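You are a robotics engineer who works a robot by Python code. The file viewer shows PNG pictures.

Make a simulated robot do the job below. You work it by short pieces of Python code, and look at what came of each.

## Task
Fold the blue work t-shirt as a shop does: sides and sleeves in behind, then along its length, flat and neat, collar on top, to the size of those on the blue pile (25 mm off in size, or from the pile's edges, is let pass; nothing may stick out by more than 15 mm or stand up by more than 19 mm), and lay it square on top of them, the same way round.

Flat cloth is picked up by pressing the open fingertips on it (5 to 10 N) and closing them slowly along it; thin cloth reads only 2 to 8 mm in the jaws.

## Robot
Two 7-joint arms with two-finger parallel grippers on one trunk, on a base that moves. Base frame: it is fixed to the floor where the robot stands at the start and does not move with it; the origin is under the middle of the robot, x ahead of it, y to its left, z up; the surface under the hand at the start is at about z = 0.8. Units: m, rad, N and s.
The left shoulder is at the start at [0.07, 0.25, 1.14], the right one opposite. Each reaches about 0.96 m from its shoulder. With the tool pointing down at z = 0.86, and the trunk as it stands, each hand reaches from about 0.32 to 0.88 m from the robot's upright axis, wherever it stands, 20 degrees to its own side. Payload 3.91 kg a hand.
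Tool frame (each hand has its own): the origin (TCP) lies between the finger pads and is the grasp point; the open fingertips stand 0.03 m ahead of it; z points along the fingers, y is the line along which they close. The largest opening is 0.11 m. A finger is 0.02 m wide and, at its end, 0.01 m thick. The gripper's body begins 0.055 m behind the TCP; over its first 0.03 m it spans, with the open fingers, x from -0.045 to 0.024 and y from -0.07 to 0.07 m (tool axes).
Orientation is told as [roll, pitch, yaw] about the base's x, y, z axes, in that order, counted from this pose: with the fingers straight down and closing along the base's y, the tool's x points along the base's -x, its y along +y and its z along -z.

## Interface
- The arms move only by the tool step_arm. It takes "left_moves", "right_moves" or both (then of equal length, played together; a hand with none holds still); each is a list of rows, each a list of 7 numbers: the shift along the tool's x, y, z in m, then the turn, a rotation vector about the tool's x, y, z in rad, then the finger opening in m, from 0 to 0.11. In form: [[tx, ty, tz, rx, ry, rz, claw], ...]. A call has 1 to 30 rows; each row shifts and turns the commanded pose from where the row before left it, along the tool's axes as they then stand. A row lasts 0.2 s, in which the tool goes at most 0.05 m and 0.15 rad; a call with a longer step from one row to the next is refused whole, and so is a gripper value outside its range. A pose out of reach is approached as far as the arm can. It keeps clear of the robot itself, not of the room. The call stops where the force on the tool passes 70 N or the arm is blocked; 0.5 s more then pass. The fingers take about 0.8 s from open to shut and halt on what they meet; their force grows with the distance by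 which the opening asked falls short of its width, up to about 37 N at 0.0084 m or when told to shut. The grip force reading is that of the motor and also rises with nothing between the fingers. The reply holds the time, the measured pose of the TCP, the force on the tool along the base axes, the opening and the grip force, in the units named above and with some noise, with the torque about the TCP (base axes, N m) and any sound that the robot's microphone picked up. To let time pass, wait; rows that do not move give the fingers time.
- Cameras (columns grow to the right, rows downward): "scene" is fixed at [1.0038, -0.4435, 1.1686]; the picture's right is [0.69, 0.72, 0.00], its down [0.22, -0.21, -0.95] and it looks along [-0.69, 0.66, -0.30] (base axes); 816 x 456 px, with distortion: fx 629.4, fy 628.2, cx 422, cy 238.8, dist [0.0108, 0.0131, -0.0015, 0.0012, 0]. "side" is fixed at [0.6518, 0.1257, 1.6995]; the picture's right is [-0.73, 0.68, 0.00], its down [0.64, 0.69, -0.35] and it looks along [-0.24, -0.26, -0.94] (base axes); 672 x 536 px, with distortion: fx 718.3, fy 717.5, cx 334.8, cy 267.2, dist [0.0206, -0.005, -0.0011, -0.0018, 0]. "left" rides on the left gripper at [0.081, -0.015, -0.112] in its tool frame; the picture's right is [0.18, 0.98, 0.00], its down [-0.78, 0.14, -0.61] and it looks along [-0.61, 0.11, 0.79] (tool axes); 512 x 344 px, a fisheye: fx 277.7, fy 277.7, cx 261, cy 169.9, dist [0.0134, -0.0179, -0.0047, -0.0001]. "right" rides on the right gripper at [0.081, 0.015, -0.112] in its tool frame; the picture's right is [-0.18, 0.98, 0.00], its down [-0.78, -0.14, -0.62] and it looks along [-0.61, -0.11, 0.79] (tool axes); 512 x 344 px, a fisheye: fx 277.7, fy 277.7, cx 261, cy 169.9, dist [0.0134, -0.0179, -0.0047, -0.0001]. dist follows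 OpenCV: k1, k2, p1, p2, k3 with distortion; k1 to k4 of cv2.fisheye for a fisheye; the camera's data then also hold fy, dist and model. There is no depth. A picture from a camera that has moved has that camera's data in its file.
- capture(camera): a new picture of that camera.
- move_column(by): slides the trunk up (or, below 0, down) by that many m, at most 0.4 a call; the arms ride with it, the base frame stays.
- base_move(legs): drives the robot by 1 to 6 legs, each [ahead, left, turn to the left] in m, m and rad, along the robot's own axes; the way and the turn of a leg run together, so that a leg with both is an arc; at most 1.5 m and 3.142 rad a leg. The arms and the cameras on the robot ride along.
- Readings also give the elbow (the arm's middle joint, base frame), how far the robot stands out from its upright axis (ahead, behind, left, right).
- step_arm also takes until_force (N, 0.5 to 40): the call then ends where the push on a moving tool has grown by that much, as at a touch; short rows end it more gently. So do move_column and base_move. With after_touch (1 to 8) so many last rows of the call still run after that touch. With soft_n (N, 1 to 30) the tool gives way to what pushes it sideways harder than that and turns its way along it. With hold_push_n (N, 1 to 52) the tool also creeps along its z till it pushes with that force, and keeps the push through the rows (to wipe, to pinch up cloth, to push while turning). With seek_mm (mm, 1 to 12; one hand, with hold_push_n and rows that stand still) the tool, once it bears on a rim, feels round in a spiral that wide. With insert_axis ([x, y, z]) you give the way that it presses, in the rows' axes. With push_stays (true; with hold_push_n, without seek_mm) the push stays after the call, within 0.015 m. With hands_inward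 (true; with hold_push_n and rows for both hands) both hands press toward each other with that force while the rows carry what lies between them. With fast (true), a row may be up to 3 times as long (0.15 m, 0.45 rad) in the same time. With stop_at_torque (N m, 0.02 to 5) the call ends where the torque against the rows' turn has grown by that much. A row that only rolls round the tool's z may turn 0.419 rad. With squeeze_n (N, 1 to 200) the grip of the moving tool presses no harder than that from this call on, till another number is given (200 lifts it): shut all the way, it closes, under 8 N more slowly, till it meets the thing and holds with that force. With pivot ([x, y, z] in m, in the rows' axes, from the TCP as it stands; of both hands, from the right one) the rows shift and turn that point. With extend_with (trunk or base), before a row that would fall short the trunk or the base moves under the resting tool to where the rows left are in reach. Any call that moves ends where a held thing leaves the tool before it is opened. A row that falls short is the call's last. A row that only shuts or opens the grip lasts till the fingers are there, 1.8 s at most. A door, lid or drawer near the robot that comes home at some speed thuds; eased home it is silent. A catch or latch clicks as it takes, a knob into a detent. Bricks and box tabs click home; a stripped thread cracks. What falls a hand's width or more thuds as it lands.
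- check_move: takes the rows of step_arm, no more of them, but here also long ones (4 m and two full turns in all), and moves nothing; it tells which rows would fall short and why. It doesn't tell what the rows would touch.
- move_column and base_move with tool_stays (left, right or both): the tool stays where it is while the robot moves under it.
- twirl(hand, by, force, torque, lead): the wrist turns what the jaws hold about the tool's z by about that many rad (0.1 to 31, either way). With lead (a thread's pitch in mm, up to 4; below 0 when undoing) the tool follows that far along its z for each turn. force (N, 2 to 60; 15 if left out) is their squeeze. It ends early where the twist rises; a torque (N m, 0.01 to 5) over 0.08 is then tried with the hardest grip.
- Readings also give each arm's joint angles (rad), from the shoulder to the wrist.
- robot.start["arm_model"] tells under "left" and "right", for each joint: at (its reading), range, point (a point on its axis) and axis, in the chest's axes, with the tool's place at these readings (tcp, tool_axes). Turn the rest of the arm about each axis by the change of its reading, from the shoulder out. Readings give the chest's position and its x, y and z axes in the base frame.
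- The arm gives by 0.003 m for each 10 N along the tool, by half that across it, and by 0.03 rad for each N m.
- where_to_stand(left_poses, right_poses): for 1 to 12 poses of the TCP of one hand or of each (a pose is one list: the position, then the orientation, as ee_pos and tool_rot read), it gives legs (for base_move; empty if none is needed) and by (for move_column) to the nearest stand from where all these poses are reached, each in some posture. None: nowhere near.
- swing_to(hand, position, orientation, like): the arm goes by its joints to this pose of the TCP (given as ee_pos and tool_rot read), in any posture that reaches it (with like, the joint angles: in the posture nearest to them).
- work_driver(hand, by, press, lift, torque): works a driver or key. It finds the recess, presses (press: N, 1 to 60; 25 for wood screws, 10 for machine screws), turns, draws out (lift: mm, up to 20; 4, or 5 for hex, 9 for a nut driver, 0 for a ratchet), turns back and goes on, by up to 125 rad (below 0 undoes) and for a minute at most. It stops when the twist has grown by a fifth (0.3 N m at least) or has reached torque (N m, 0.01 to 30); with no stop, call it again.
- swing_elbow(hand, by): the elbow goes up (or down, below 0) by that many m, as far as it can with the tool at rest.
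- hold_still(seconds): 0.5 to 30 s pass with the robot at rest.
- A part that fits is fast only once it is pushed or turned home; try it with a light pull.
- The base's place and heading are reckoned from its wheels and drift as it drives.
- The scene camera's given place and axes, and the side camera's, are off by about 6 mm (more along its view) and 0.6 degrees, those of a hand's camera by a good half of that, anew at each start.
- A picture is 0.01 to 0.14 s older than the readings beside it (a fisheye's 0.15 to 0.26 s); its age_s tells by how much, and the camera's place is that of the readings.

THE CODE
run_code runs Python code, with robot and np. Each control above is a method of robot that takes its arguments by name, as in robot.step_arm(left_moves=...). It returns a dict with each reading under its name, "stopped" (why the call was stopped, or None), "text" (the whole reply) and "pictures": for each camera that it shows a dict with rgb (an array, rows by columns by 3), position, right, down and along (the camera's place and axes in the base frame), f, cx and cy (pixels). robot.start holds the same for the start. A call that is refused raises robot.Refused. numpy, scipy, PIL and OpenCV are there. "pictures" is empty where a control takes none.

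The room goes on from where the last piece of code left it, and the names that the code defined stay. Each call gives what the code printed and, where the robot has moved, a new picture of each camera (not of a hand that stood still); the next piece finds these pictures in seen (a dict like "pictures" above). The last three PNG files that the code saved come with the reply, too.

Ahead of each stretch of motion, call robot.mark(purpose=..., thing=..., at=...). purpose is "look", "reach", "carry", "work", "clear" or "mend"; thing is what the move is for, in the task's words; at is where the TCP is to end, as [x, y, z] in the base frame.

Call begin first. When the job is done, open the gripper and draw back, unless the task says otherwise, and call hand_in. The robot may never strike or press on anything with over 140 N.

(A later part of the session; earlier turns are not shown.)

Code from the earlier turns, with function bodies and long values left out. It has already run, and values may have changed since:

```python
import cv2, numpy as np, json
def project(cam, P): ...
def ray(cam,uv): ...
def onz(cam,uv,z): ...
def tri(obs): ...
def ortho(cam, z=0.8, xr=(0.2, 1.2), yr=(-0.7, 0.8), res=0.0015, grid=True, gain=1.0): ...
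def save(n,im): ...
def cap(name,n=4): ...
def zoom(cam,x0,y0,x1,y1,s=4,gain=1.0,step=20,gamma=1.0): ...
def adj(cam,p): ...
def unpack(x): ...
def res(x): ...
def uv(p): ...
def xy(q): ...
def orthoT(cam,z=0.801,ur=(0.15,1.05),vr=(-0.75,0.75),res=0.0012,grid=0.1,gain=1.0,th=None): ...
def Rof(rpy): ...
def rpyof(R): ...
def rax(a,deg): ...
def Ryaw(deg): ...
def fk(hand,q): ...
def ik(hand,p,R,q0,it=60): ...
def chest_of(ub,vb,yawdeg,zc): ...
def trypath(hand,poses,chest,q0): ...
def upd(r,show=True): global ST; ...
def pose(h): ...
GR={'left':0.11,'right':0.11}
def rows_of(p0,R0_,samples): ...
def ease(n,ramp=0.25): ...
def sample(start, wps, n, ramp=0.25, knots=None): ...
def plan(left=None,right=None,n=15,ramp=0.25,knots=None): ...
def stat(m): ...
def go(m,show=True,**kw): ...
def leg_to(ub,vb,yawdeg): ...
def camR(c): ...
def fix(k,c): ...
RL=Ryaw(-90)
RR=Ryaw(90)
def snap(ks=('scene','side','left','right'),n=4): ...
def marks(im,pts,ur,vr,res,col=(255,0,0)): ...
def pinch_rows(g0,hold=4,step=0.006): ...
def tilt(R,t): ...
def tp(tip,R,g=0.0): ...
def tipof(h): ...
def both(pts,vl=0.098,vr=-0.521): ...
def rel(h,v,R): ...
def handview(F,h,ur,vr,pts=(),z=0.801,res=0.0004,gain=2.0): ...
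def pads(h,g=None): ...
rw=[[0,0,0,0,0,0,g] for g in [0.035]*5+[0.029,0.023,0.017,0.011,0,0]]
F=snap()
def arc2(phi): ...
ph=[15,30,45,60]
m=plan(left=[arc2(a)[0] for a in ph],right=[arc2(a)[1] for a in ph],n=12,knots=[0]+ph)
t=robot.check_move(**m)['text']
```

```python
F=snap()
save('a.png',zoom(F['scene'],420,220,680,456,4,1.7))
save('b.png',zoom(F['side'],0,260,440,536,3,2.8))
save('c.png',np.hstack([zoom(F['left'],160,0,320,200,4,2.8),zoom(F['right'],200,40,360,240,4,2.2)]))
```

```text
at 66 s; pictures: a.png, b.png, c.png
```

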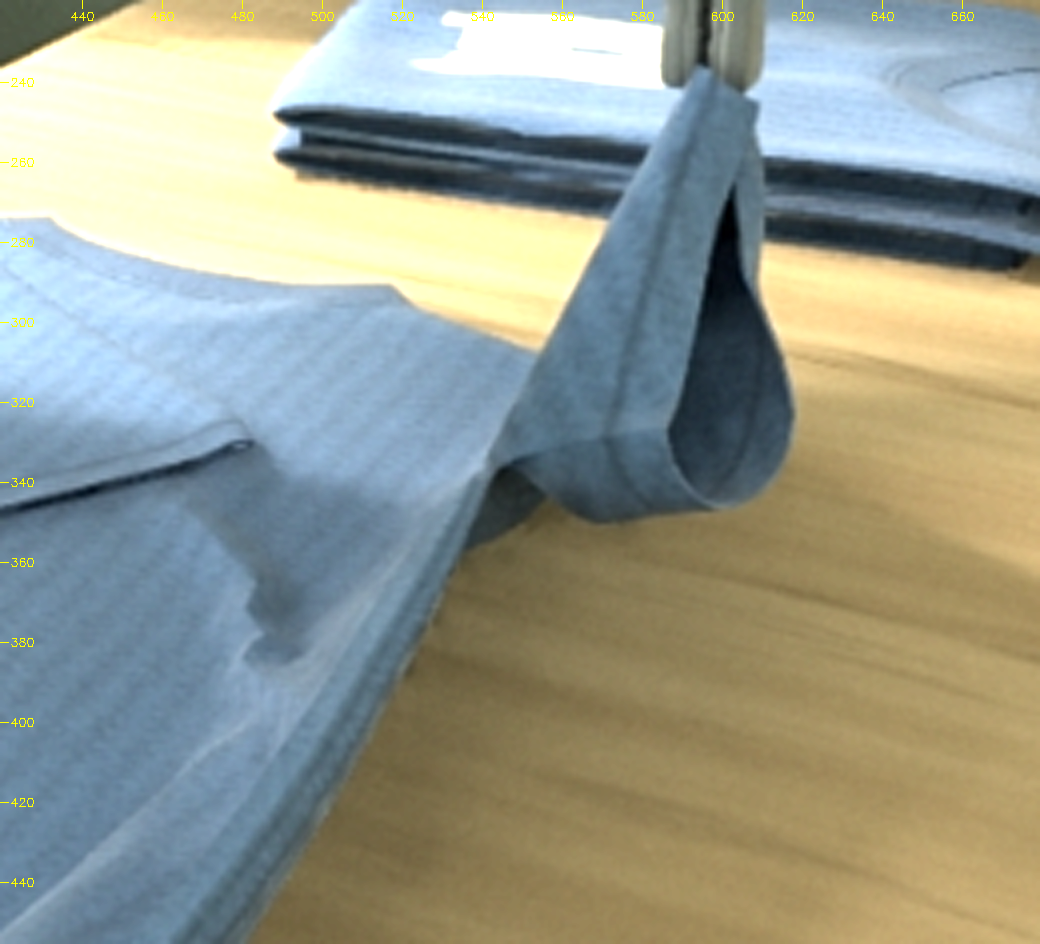

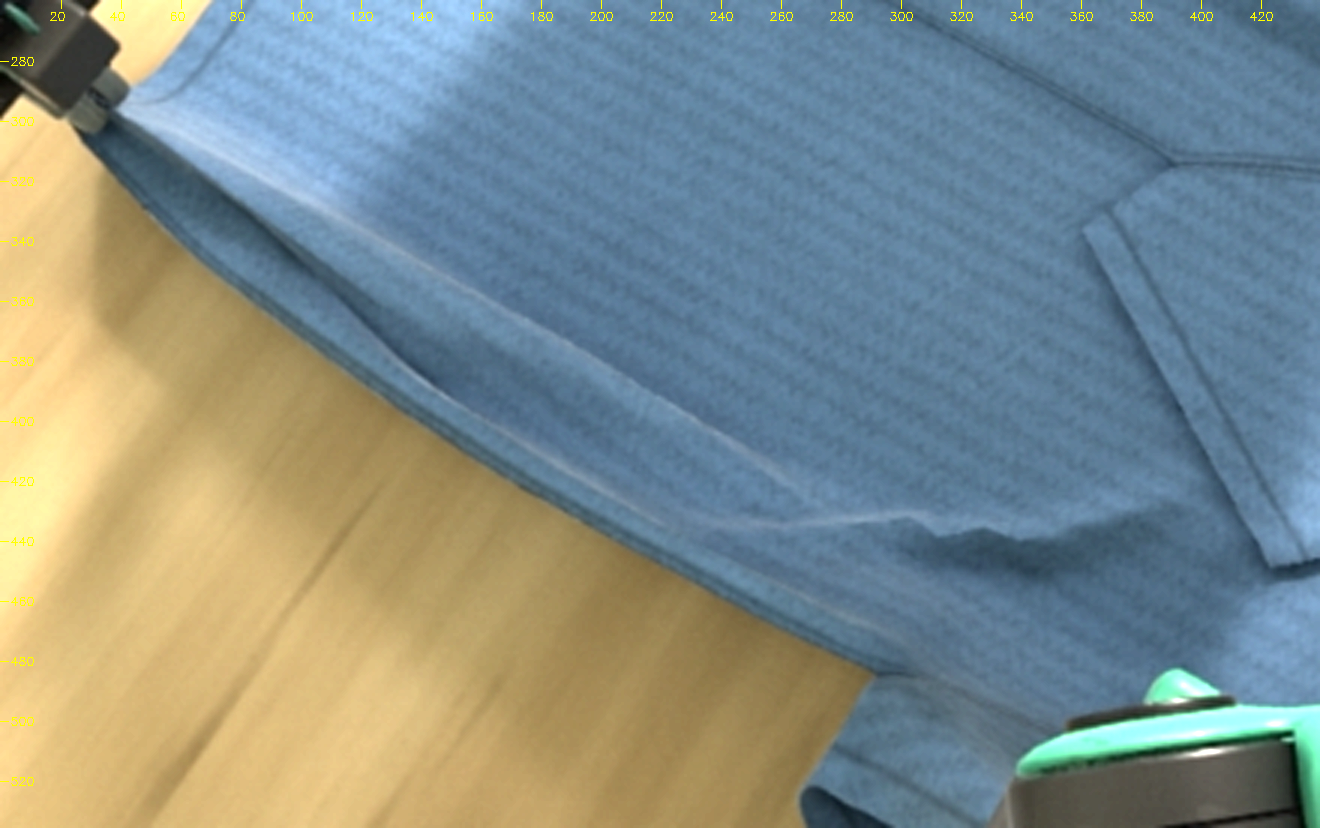

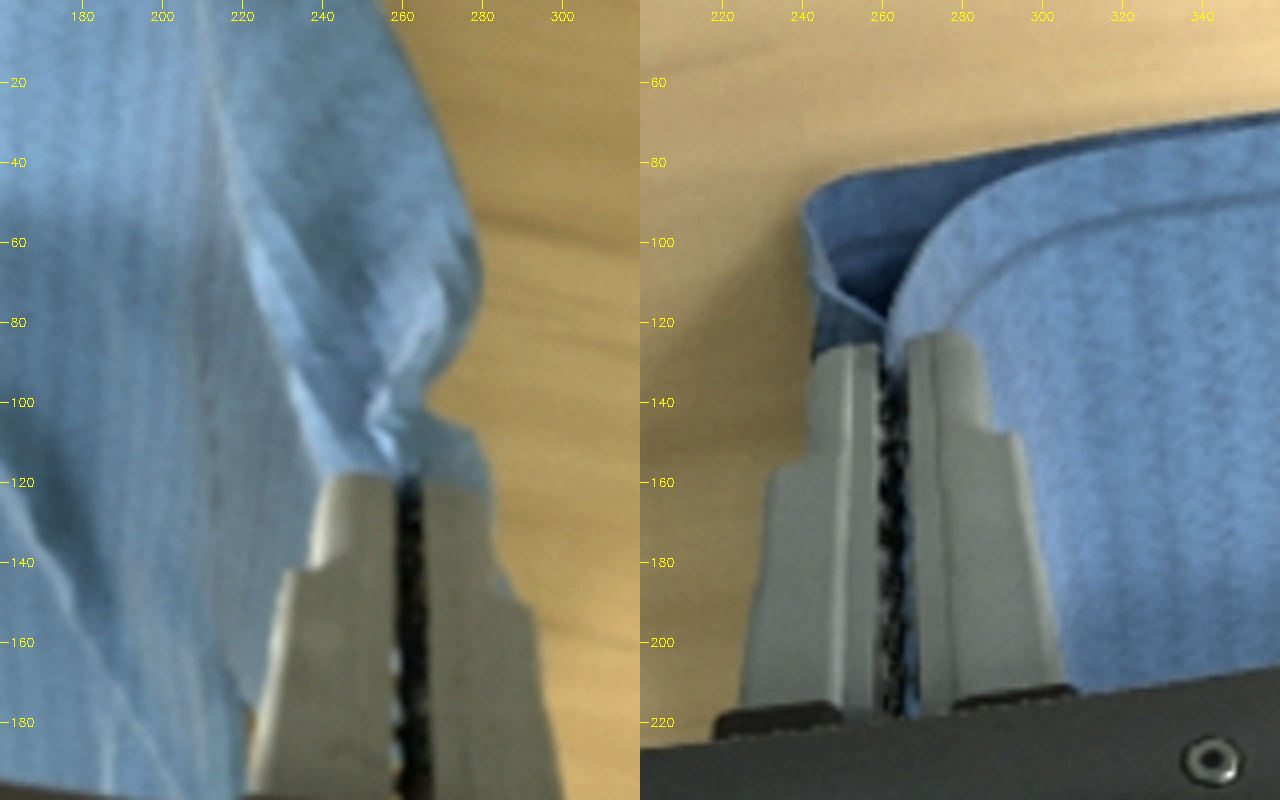

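```python
Lw=[tp((0.605,-0.012,0.992),tilt(RL,6)),tp((0.545,-0.008,0.995),tilt(RL,13)),tp((0.475,-0.006,0.965),tilt(RL,22))]
Rw=[tp((0.588,-0.518,0.885),tilt(RR,6)),tp((0.555,-0.519,0.894),tilt(RR,13)),tp((0.522,-0.520,0.882),tilt(RR,22))]
m=plan(left=Lw,right=Rw,n=13,knots=[0,1,2,3.2])
stat(m); t=robot.check_move(**m)['text']; print(t)
if 'every row' in t: r=go(m)
F=snap()
save('a.png',zoom(F['scene'],340,200,640,456,4,1.7))
save('b.png',zoom(F['side'],0,200,560,536,2,2.5))
```

```text
left_moves 13 max step 0.023 m 0.043 rad
right_moves 13 max step 0.014 m 0.043 rad
every row is in reach
t 68.9 stopped: None
  left uvz [ 0.4633 -0.0058  0.9925] rpy [ 22.   -0.1 -73.6] F [-0.1 -0.1 -0.4] open 0.0025 grip 4.4 q [ 1.48  0.95 -1.82  2.34  0.91 -1.34 -0.06]
  right uvz [ 0.511  -0.5196  0.9091] rpy [-22.1   0.  106.7] F [-0.   0.6  0.1] open 0.0027 grip 9.8 q [ 1.25  1.12 -1.75  2.1   0.81 -1.08 -0.36]
  base [0.0596, -0.2052, 0.291] chest [0.0636, -0.2035, 1.2745]
at 69 s; pictures: scene, right, left, side, a.png, b.png
```

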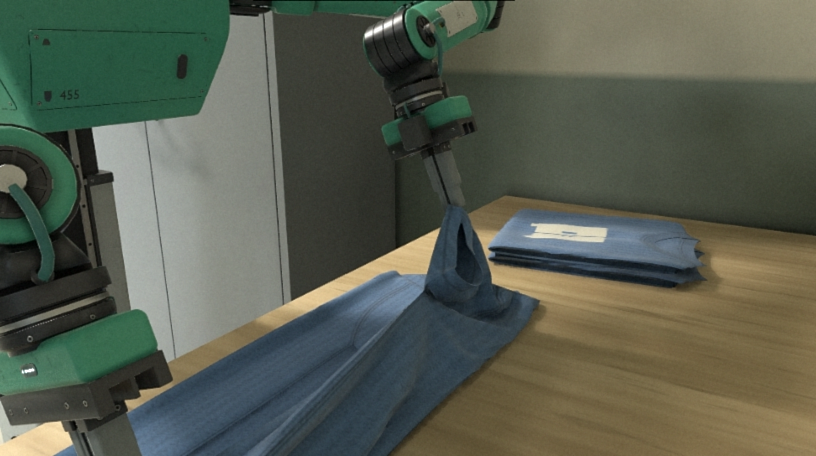

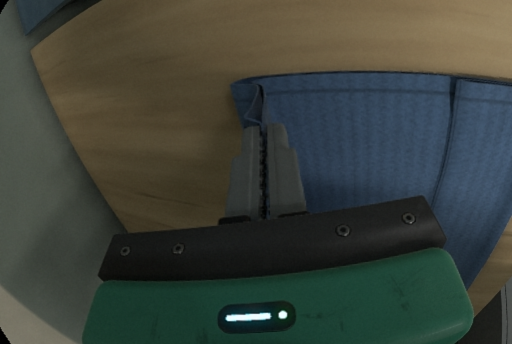

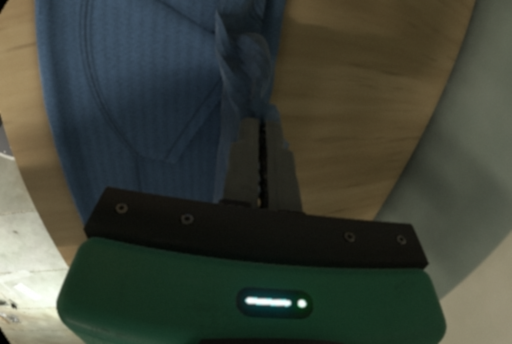

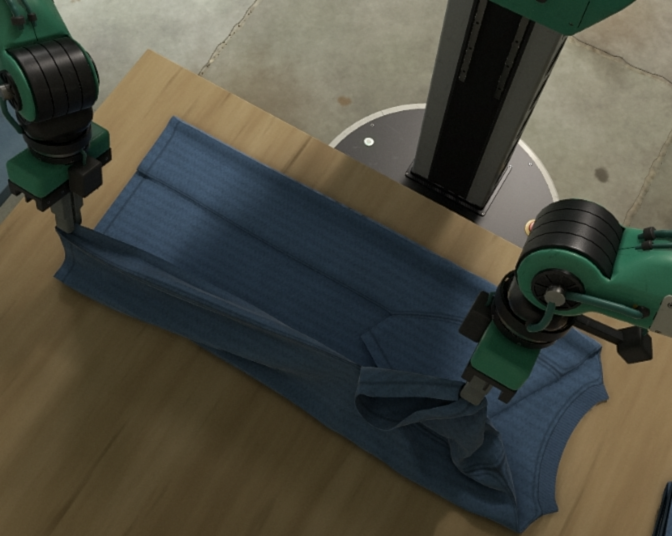

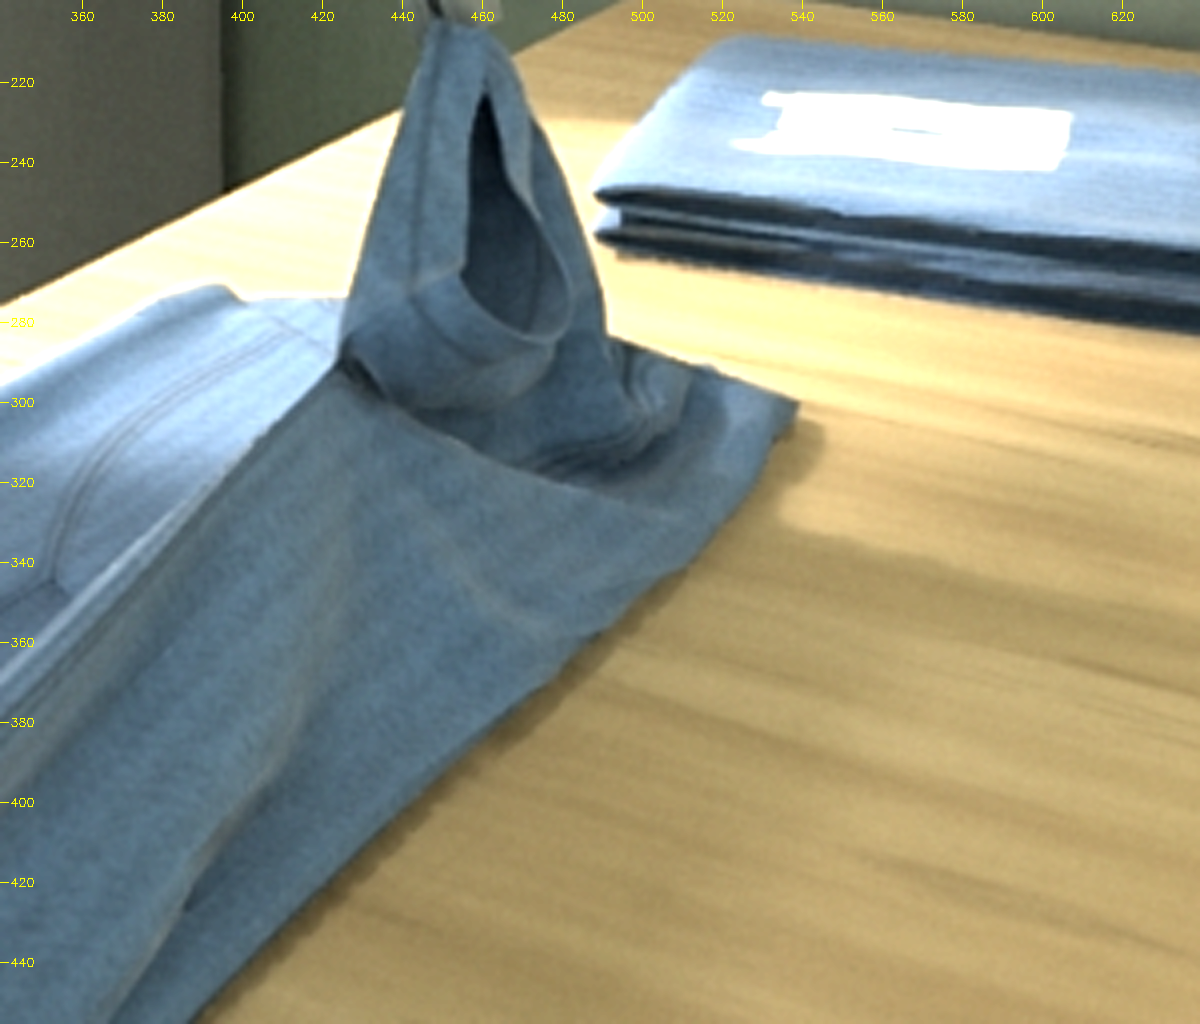

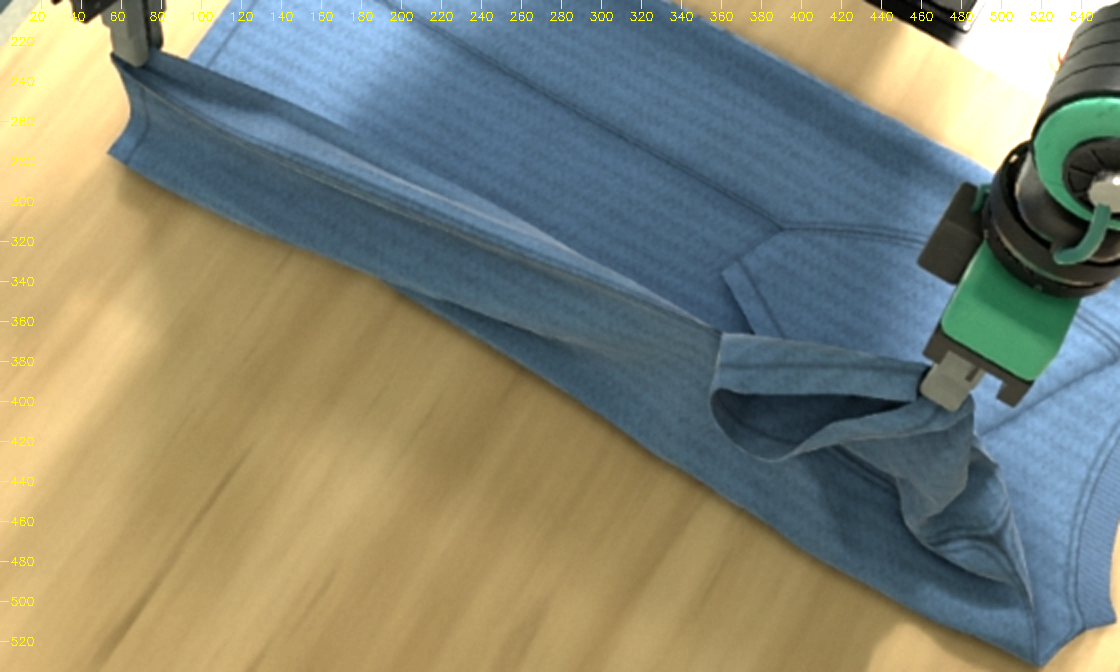

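```python
def top(F,z=0.806,gain=2.0): return orthoT(F['side'],z=z,ur=(0.2,0.75),vr=(-0.62,0.26),res=0.0007,grid=0.05,gain=gain)
save('a.png',top(F))
for n,a,b in [('armpit',(424.5,291),(360,366)),('cuff low seam',(455.5,266),(357,394))]:
    p,e=tri([(F['scene'],a),(F['side'],b)]); print(n,np.round(uv(p),4),np.round(e,4))
```

```text
armpit [ 0.4998 -0.1277  0.8955] [0.0014 0.0014]
cuff low seam [ 0.5331 -0.1131  0.9274] [0.0002 0.0002]
at 69 s; pictures: a.png
```

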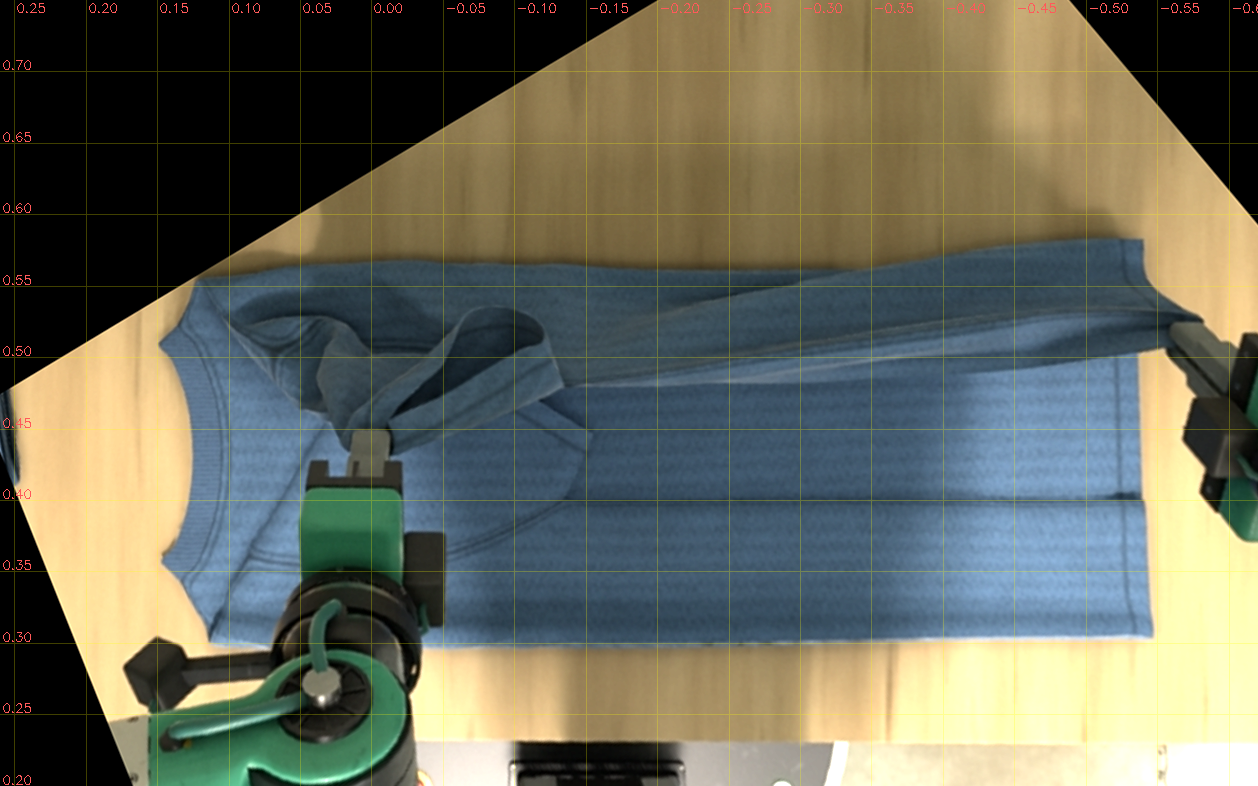

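```python
Lw=[tp((0.422,-0.010,0.918),tilt(RL,30)),tp((0.383,-0.016,0.855),tilt(RL,38))]
Rw=[tp((0.499,-0.519,0.865),tilt(RR,31)),tp((0.481,-0.518,0.838),tilt(RR,40))]
m=plan(left=Lw,right=Rw,n=12,knots=[0,1,2])
stat(m); t=robot.check_move(**m)['text']; print(t)
if 'every row' in t: r=go(m)
F=snap()
save('a.png',zoom(F['scene'],300,220,600,456,4,1.7))
save('b.png',top(F))
```

```text
left_moves 12 max step 0.018 m 0.031 rad
right_moves 12 max step 0.008 m 0.035 rad
every row is in reach
t 72.1 stopped: None
  left uvz [ 0.365  -0.0169  0.8781] rpy [ 38.1   0.5 -73.5] F [0.1 0.1 0. ] open 0.0025 grip 5.3 q [ 1.07  0.87 -2.07  2.43  0.01 -1.5   0.3 ]
  right uvz [ 0.4621 -0.518   0.861 ] rpy [-40.1   0.  106.3] F [-0.3  0.4  0.2] open 0.0027 grip 9.6 q [ 0.98  1.17 -1.79  2.21  0.09 -1.03  0.04]
  base [0.0596, -0.2052, 0.291] chest [0.0628, -0.2037, 1.2746]
at 74 s; pictures: scene, right, left, side, a.png, b.png
```

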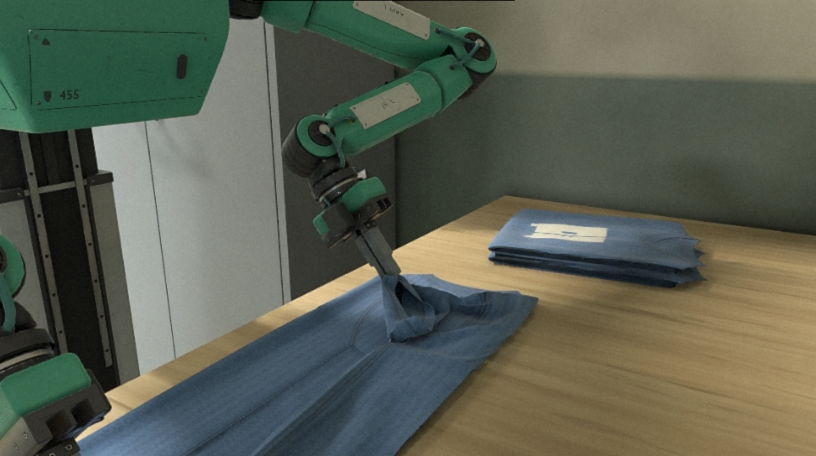

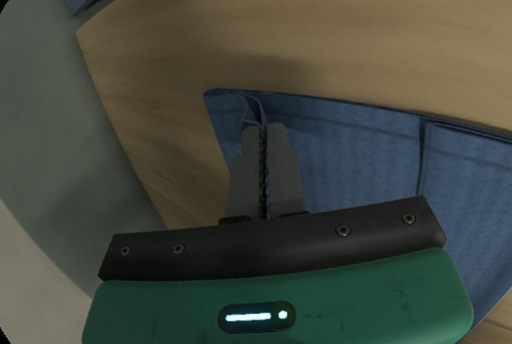

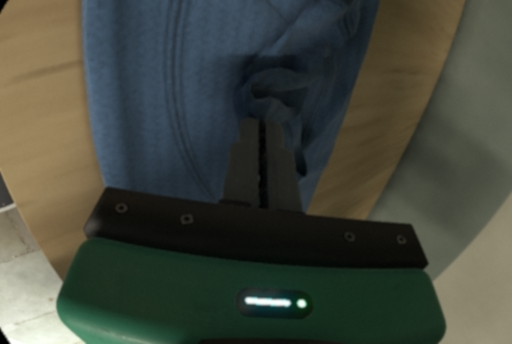

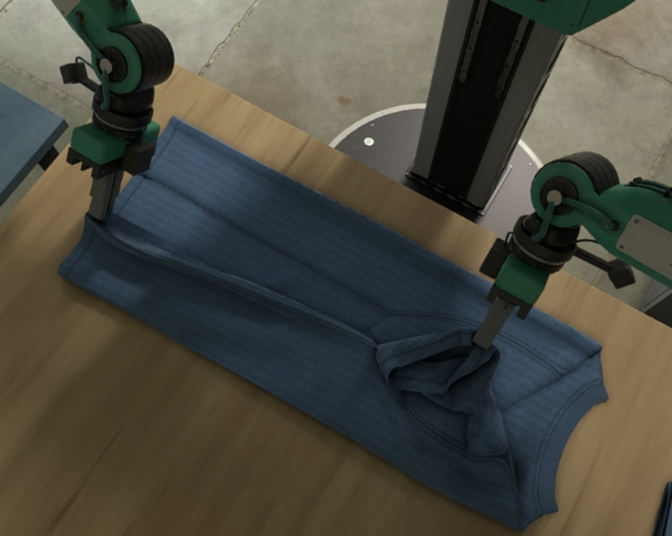

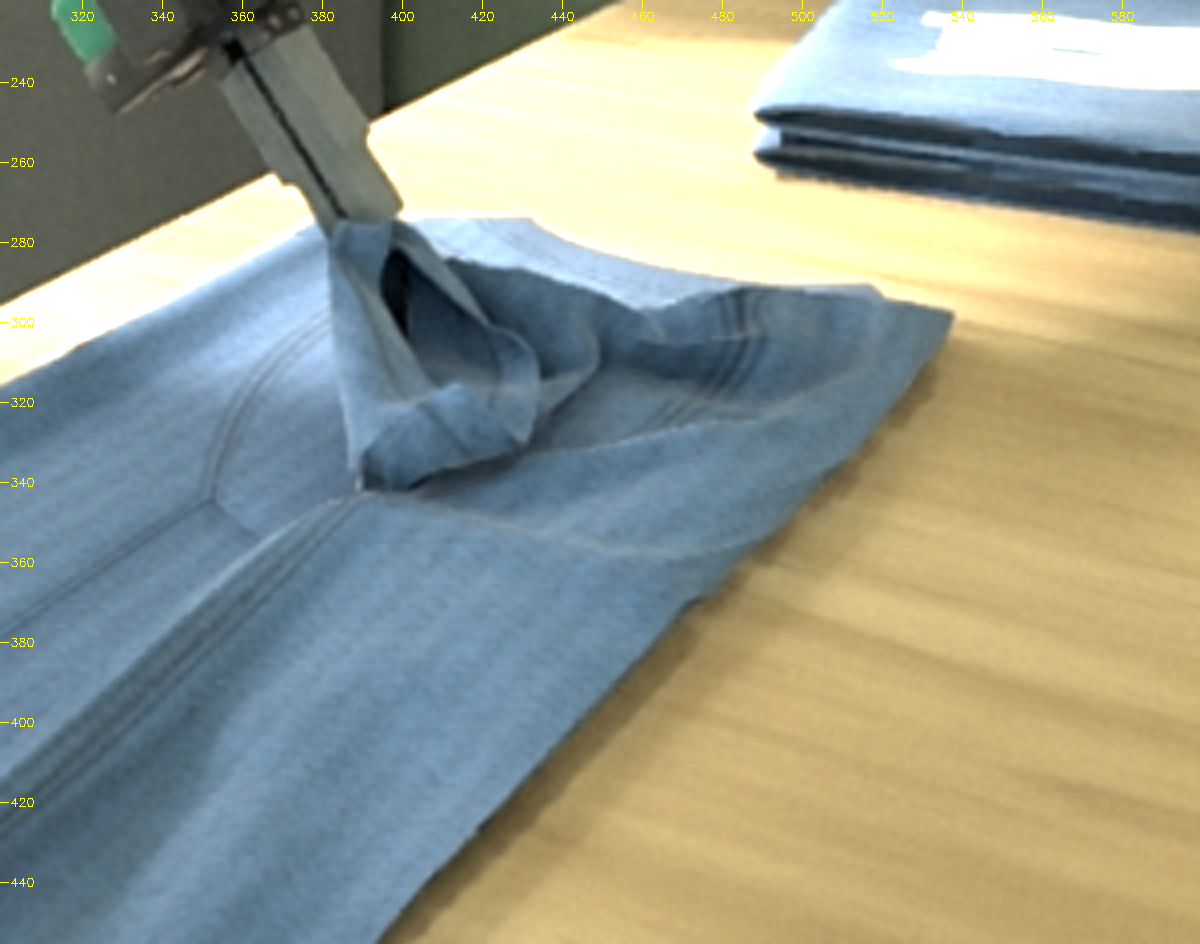

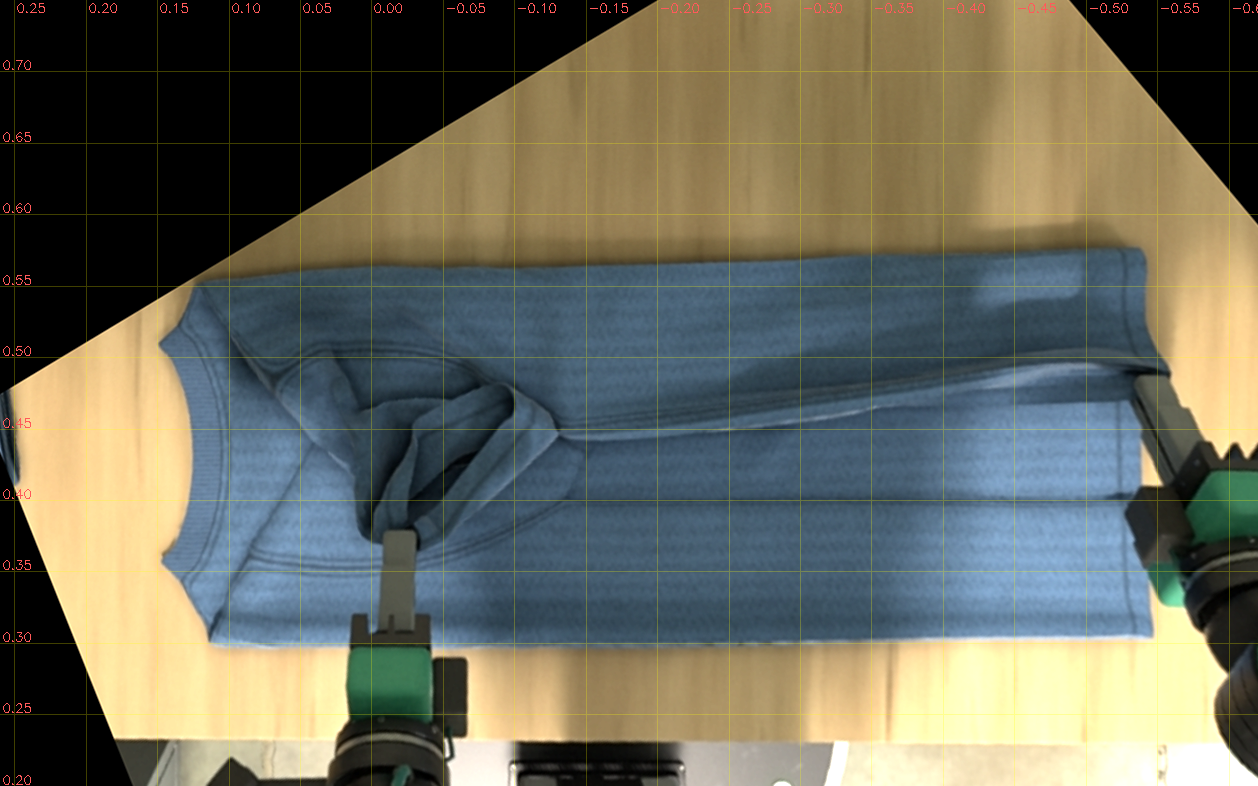

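```python
m=plan(left=[tp((0.395,-0.018,0.828),tilt(RL,42))],right=[tp((0.482,-0.517,0.820),tilt(RR,46))],n=5)
r=go(m,show=False)
def rel2(h,wps,g=0.02,n=11):
    p,Rc=pose(h)
    return rows_of(p,Rc,[(p,Rc,g),(p,Rc,g)]+sample((p,Rc,g),wps,n,0.25))
m=dict(left_moves=rel2('left',[tp((0.372,-0.018,0.834),tilt(RL,38),0.02),tp((0.365,-0.018,0.86),tilt(RL,30),0.025),tp((0.39,-0.02,0.91),tilt(RL,12),0.03)]),
       right_moves=rel2('right',[tp((0.455,-0.517,0.824),tilt(RR,44),0.02),tp((0.44,-0.517,0.85),tilt(RR,33),0.025),tp((0.42,-0.517,0.90),tilt(RR,15),0.035)]))
stat(m); t=robot.check_move(**m)['text']; print(t)
robot.mark(purpose='clear',thing='blue work t-shirt, second fold',at=[float(a) for a in xy([0.384,-0.02,0.94])])
if 'every row' in t: r=go(m)
F=snap()
save('a.png',zoom(F['scene'],300,220,600,456,4,1.7))
save('b.png',top(F))
save('c.png',zoom(F['left'],120,0,440,220,4,2.6))
```

```text
left_moves 13 max step 0.014 m 0.064 rad
right_moves 13 max step 0.014 m 0.082 rad
every row is in reach
t 86.5 stopped: None
  left uvz [ 0.384  -0.0202  0.939 ] rpy [ 12.2  -0.2 -73.3] F [-0.   0.3 -0.4] open 0.0295 grip 0.0 q [ 1.35  0.91 -1.88  2.41  0.89 -1.36  0.05]
  right uvz [ 0.4115 -0.5174  0.9278] rpy [-1.510e+01 -1.000e-01  1.068e+02] F [-0.1  0.1  0.1] open 0.0348 grip 0.0 q [ 1.22  1.25 -1.74  2.35  0.86 -1.2  -0.32]
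  base [0.0596, -0.2052, 0.291] chest [0.0628, -0.2033, 1.2739]
at 87 s; pictures: scene, right, left, side, a.png, b.png, c.png
```

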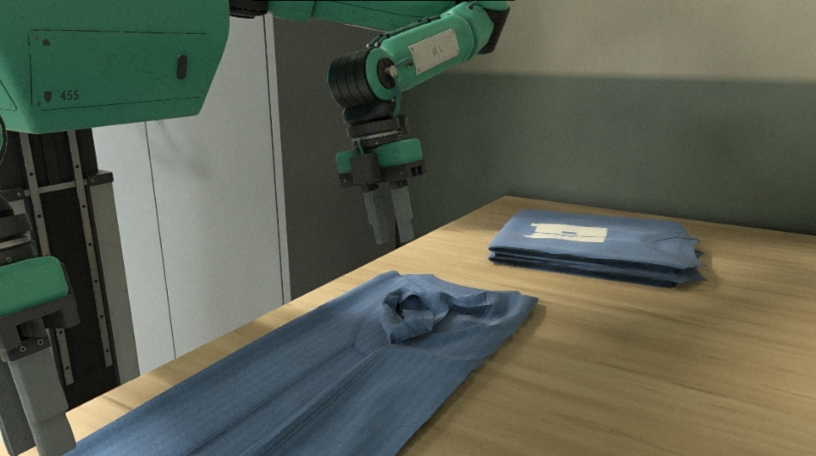

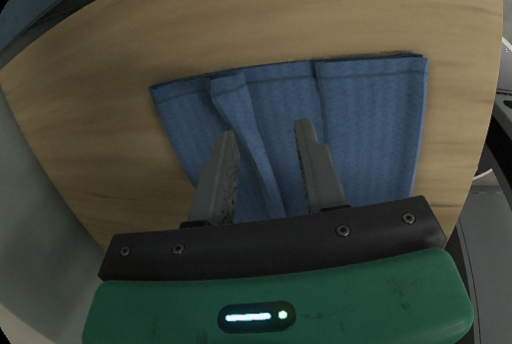

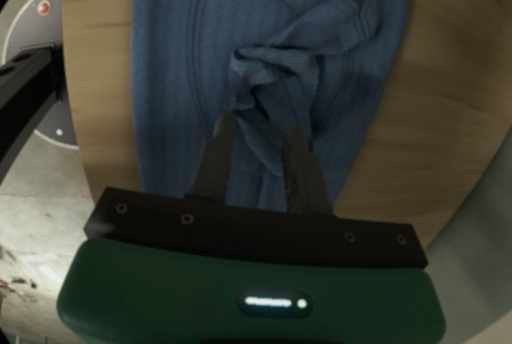

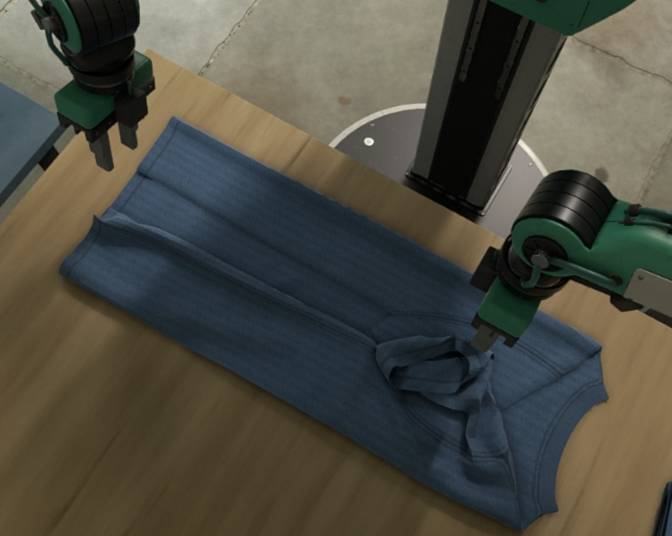

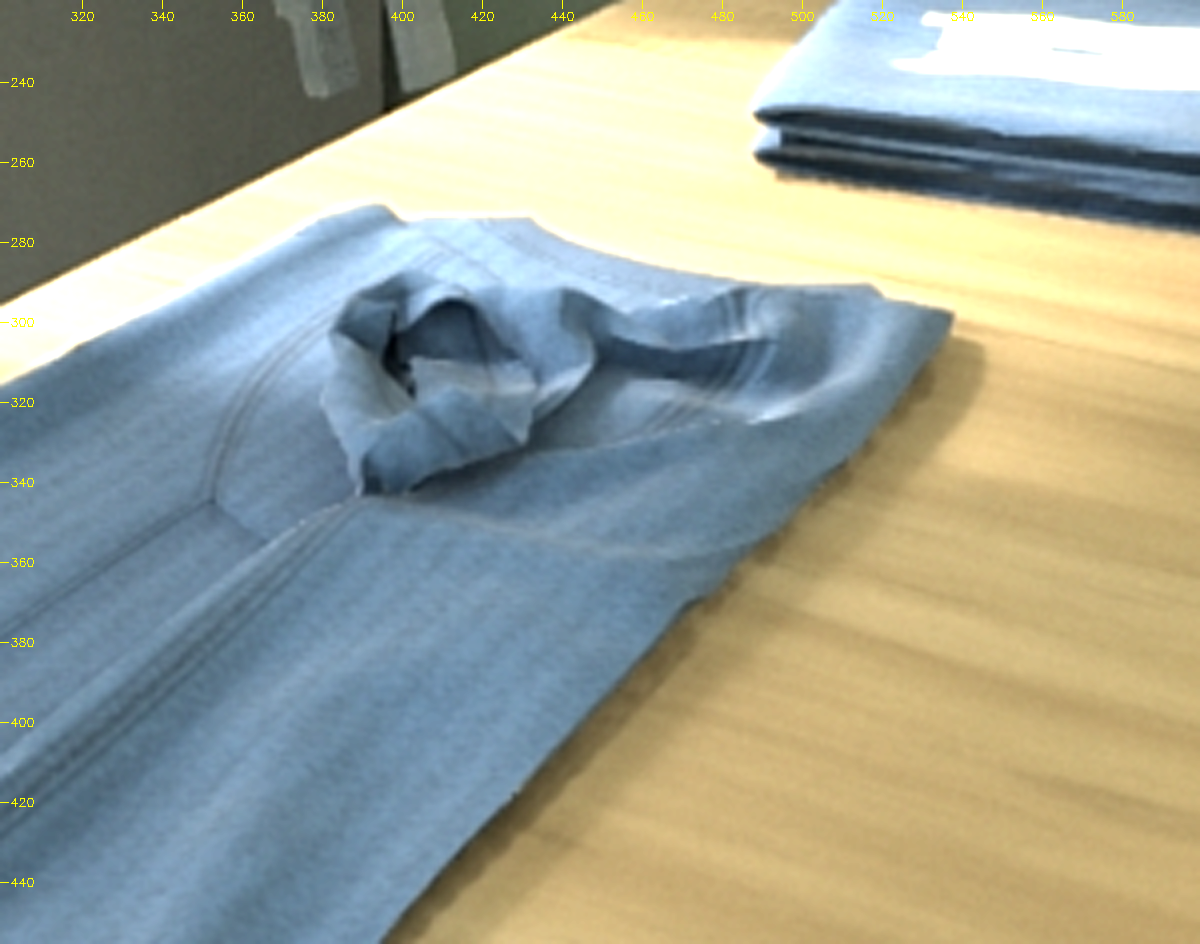

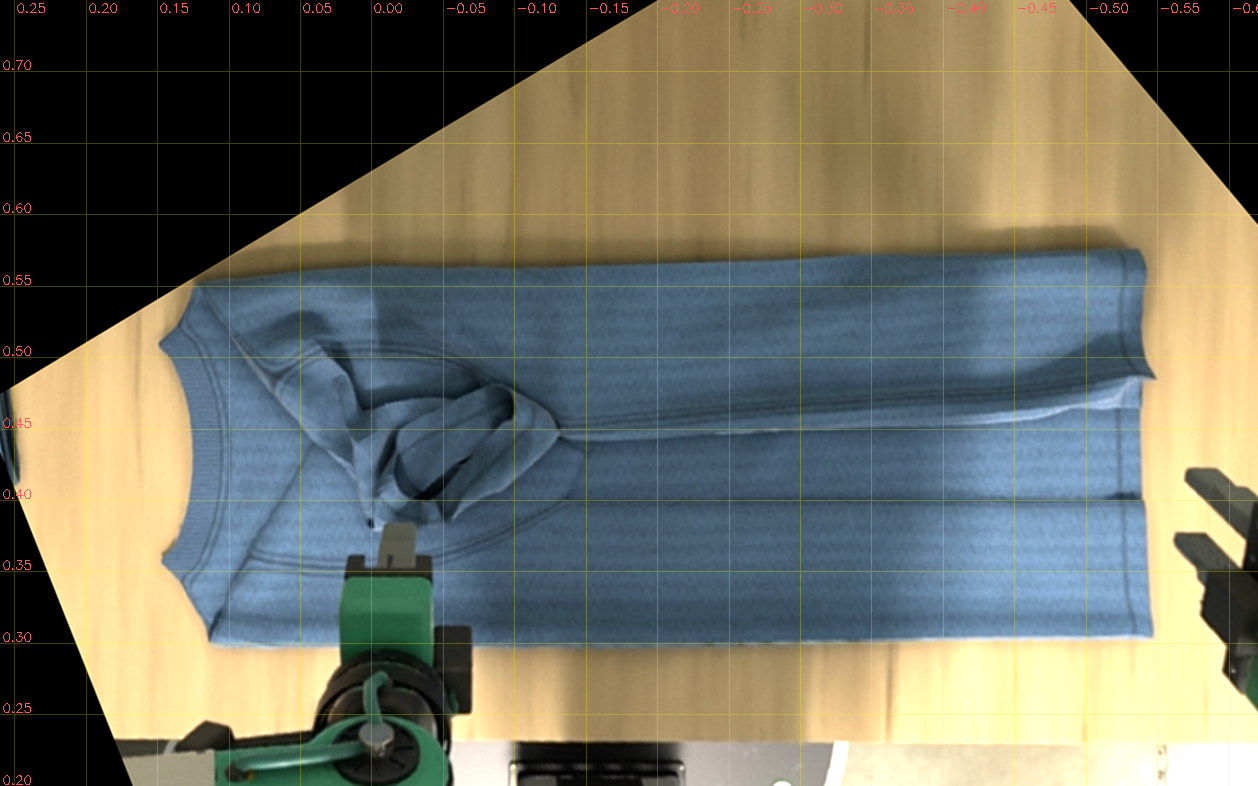

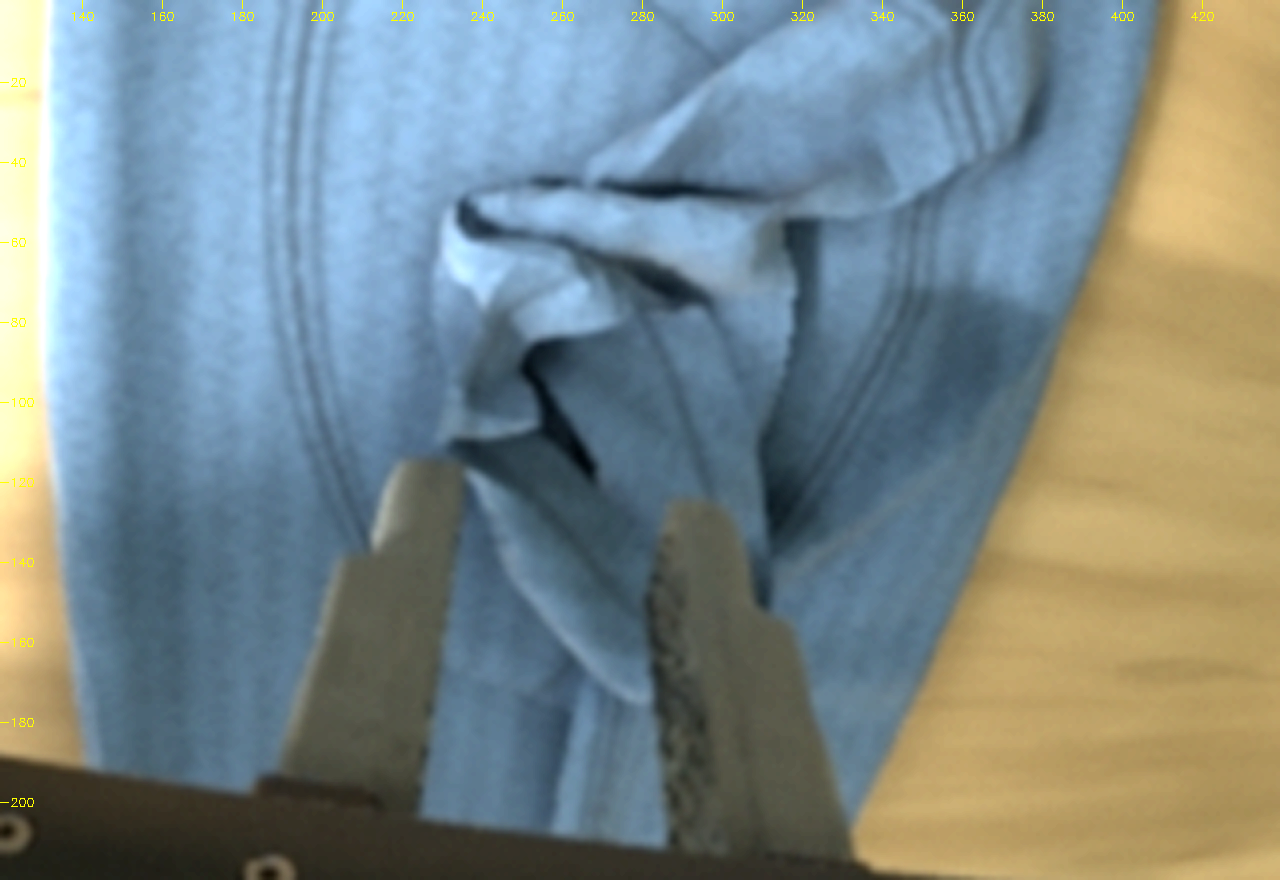

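```python
F4=snap(n=10)
save('a.png',zoom(F4['side'],360,320,520,470,8,2.6,step=10))
save('b.png',zoom(F4['scene'],370,275,500,355,10,1.9,step=10))
save('c.png',np.hstack([zoom(F4['right'],140,40,320,220,4,2.0),zoom(F4['side'],50,180,170,300,6,2.4)]))
```

```text
at 87 s; pictures: a.png, b.png, c.png
```

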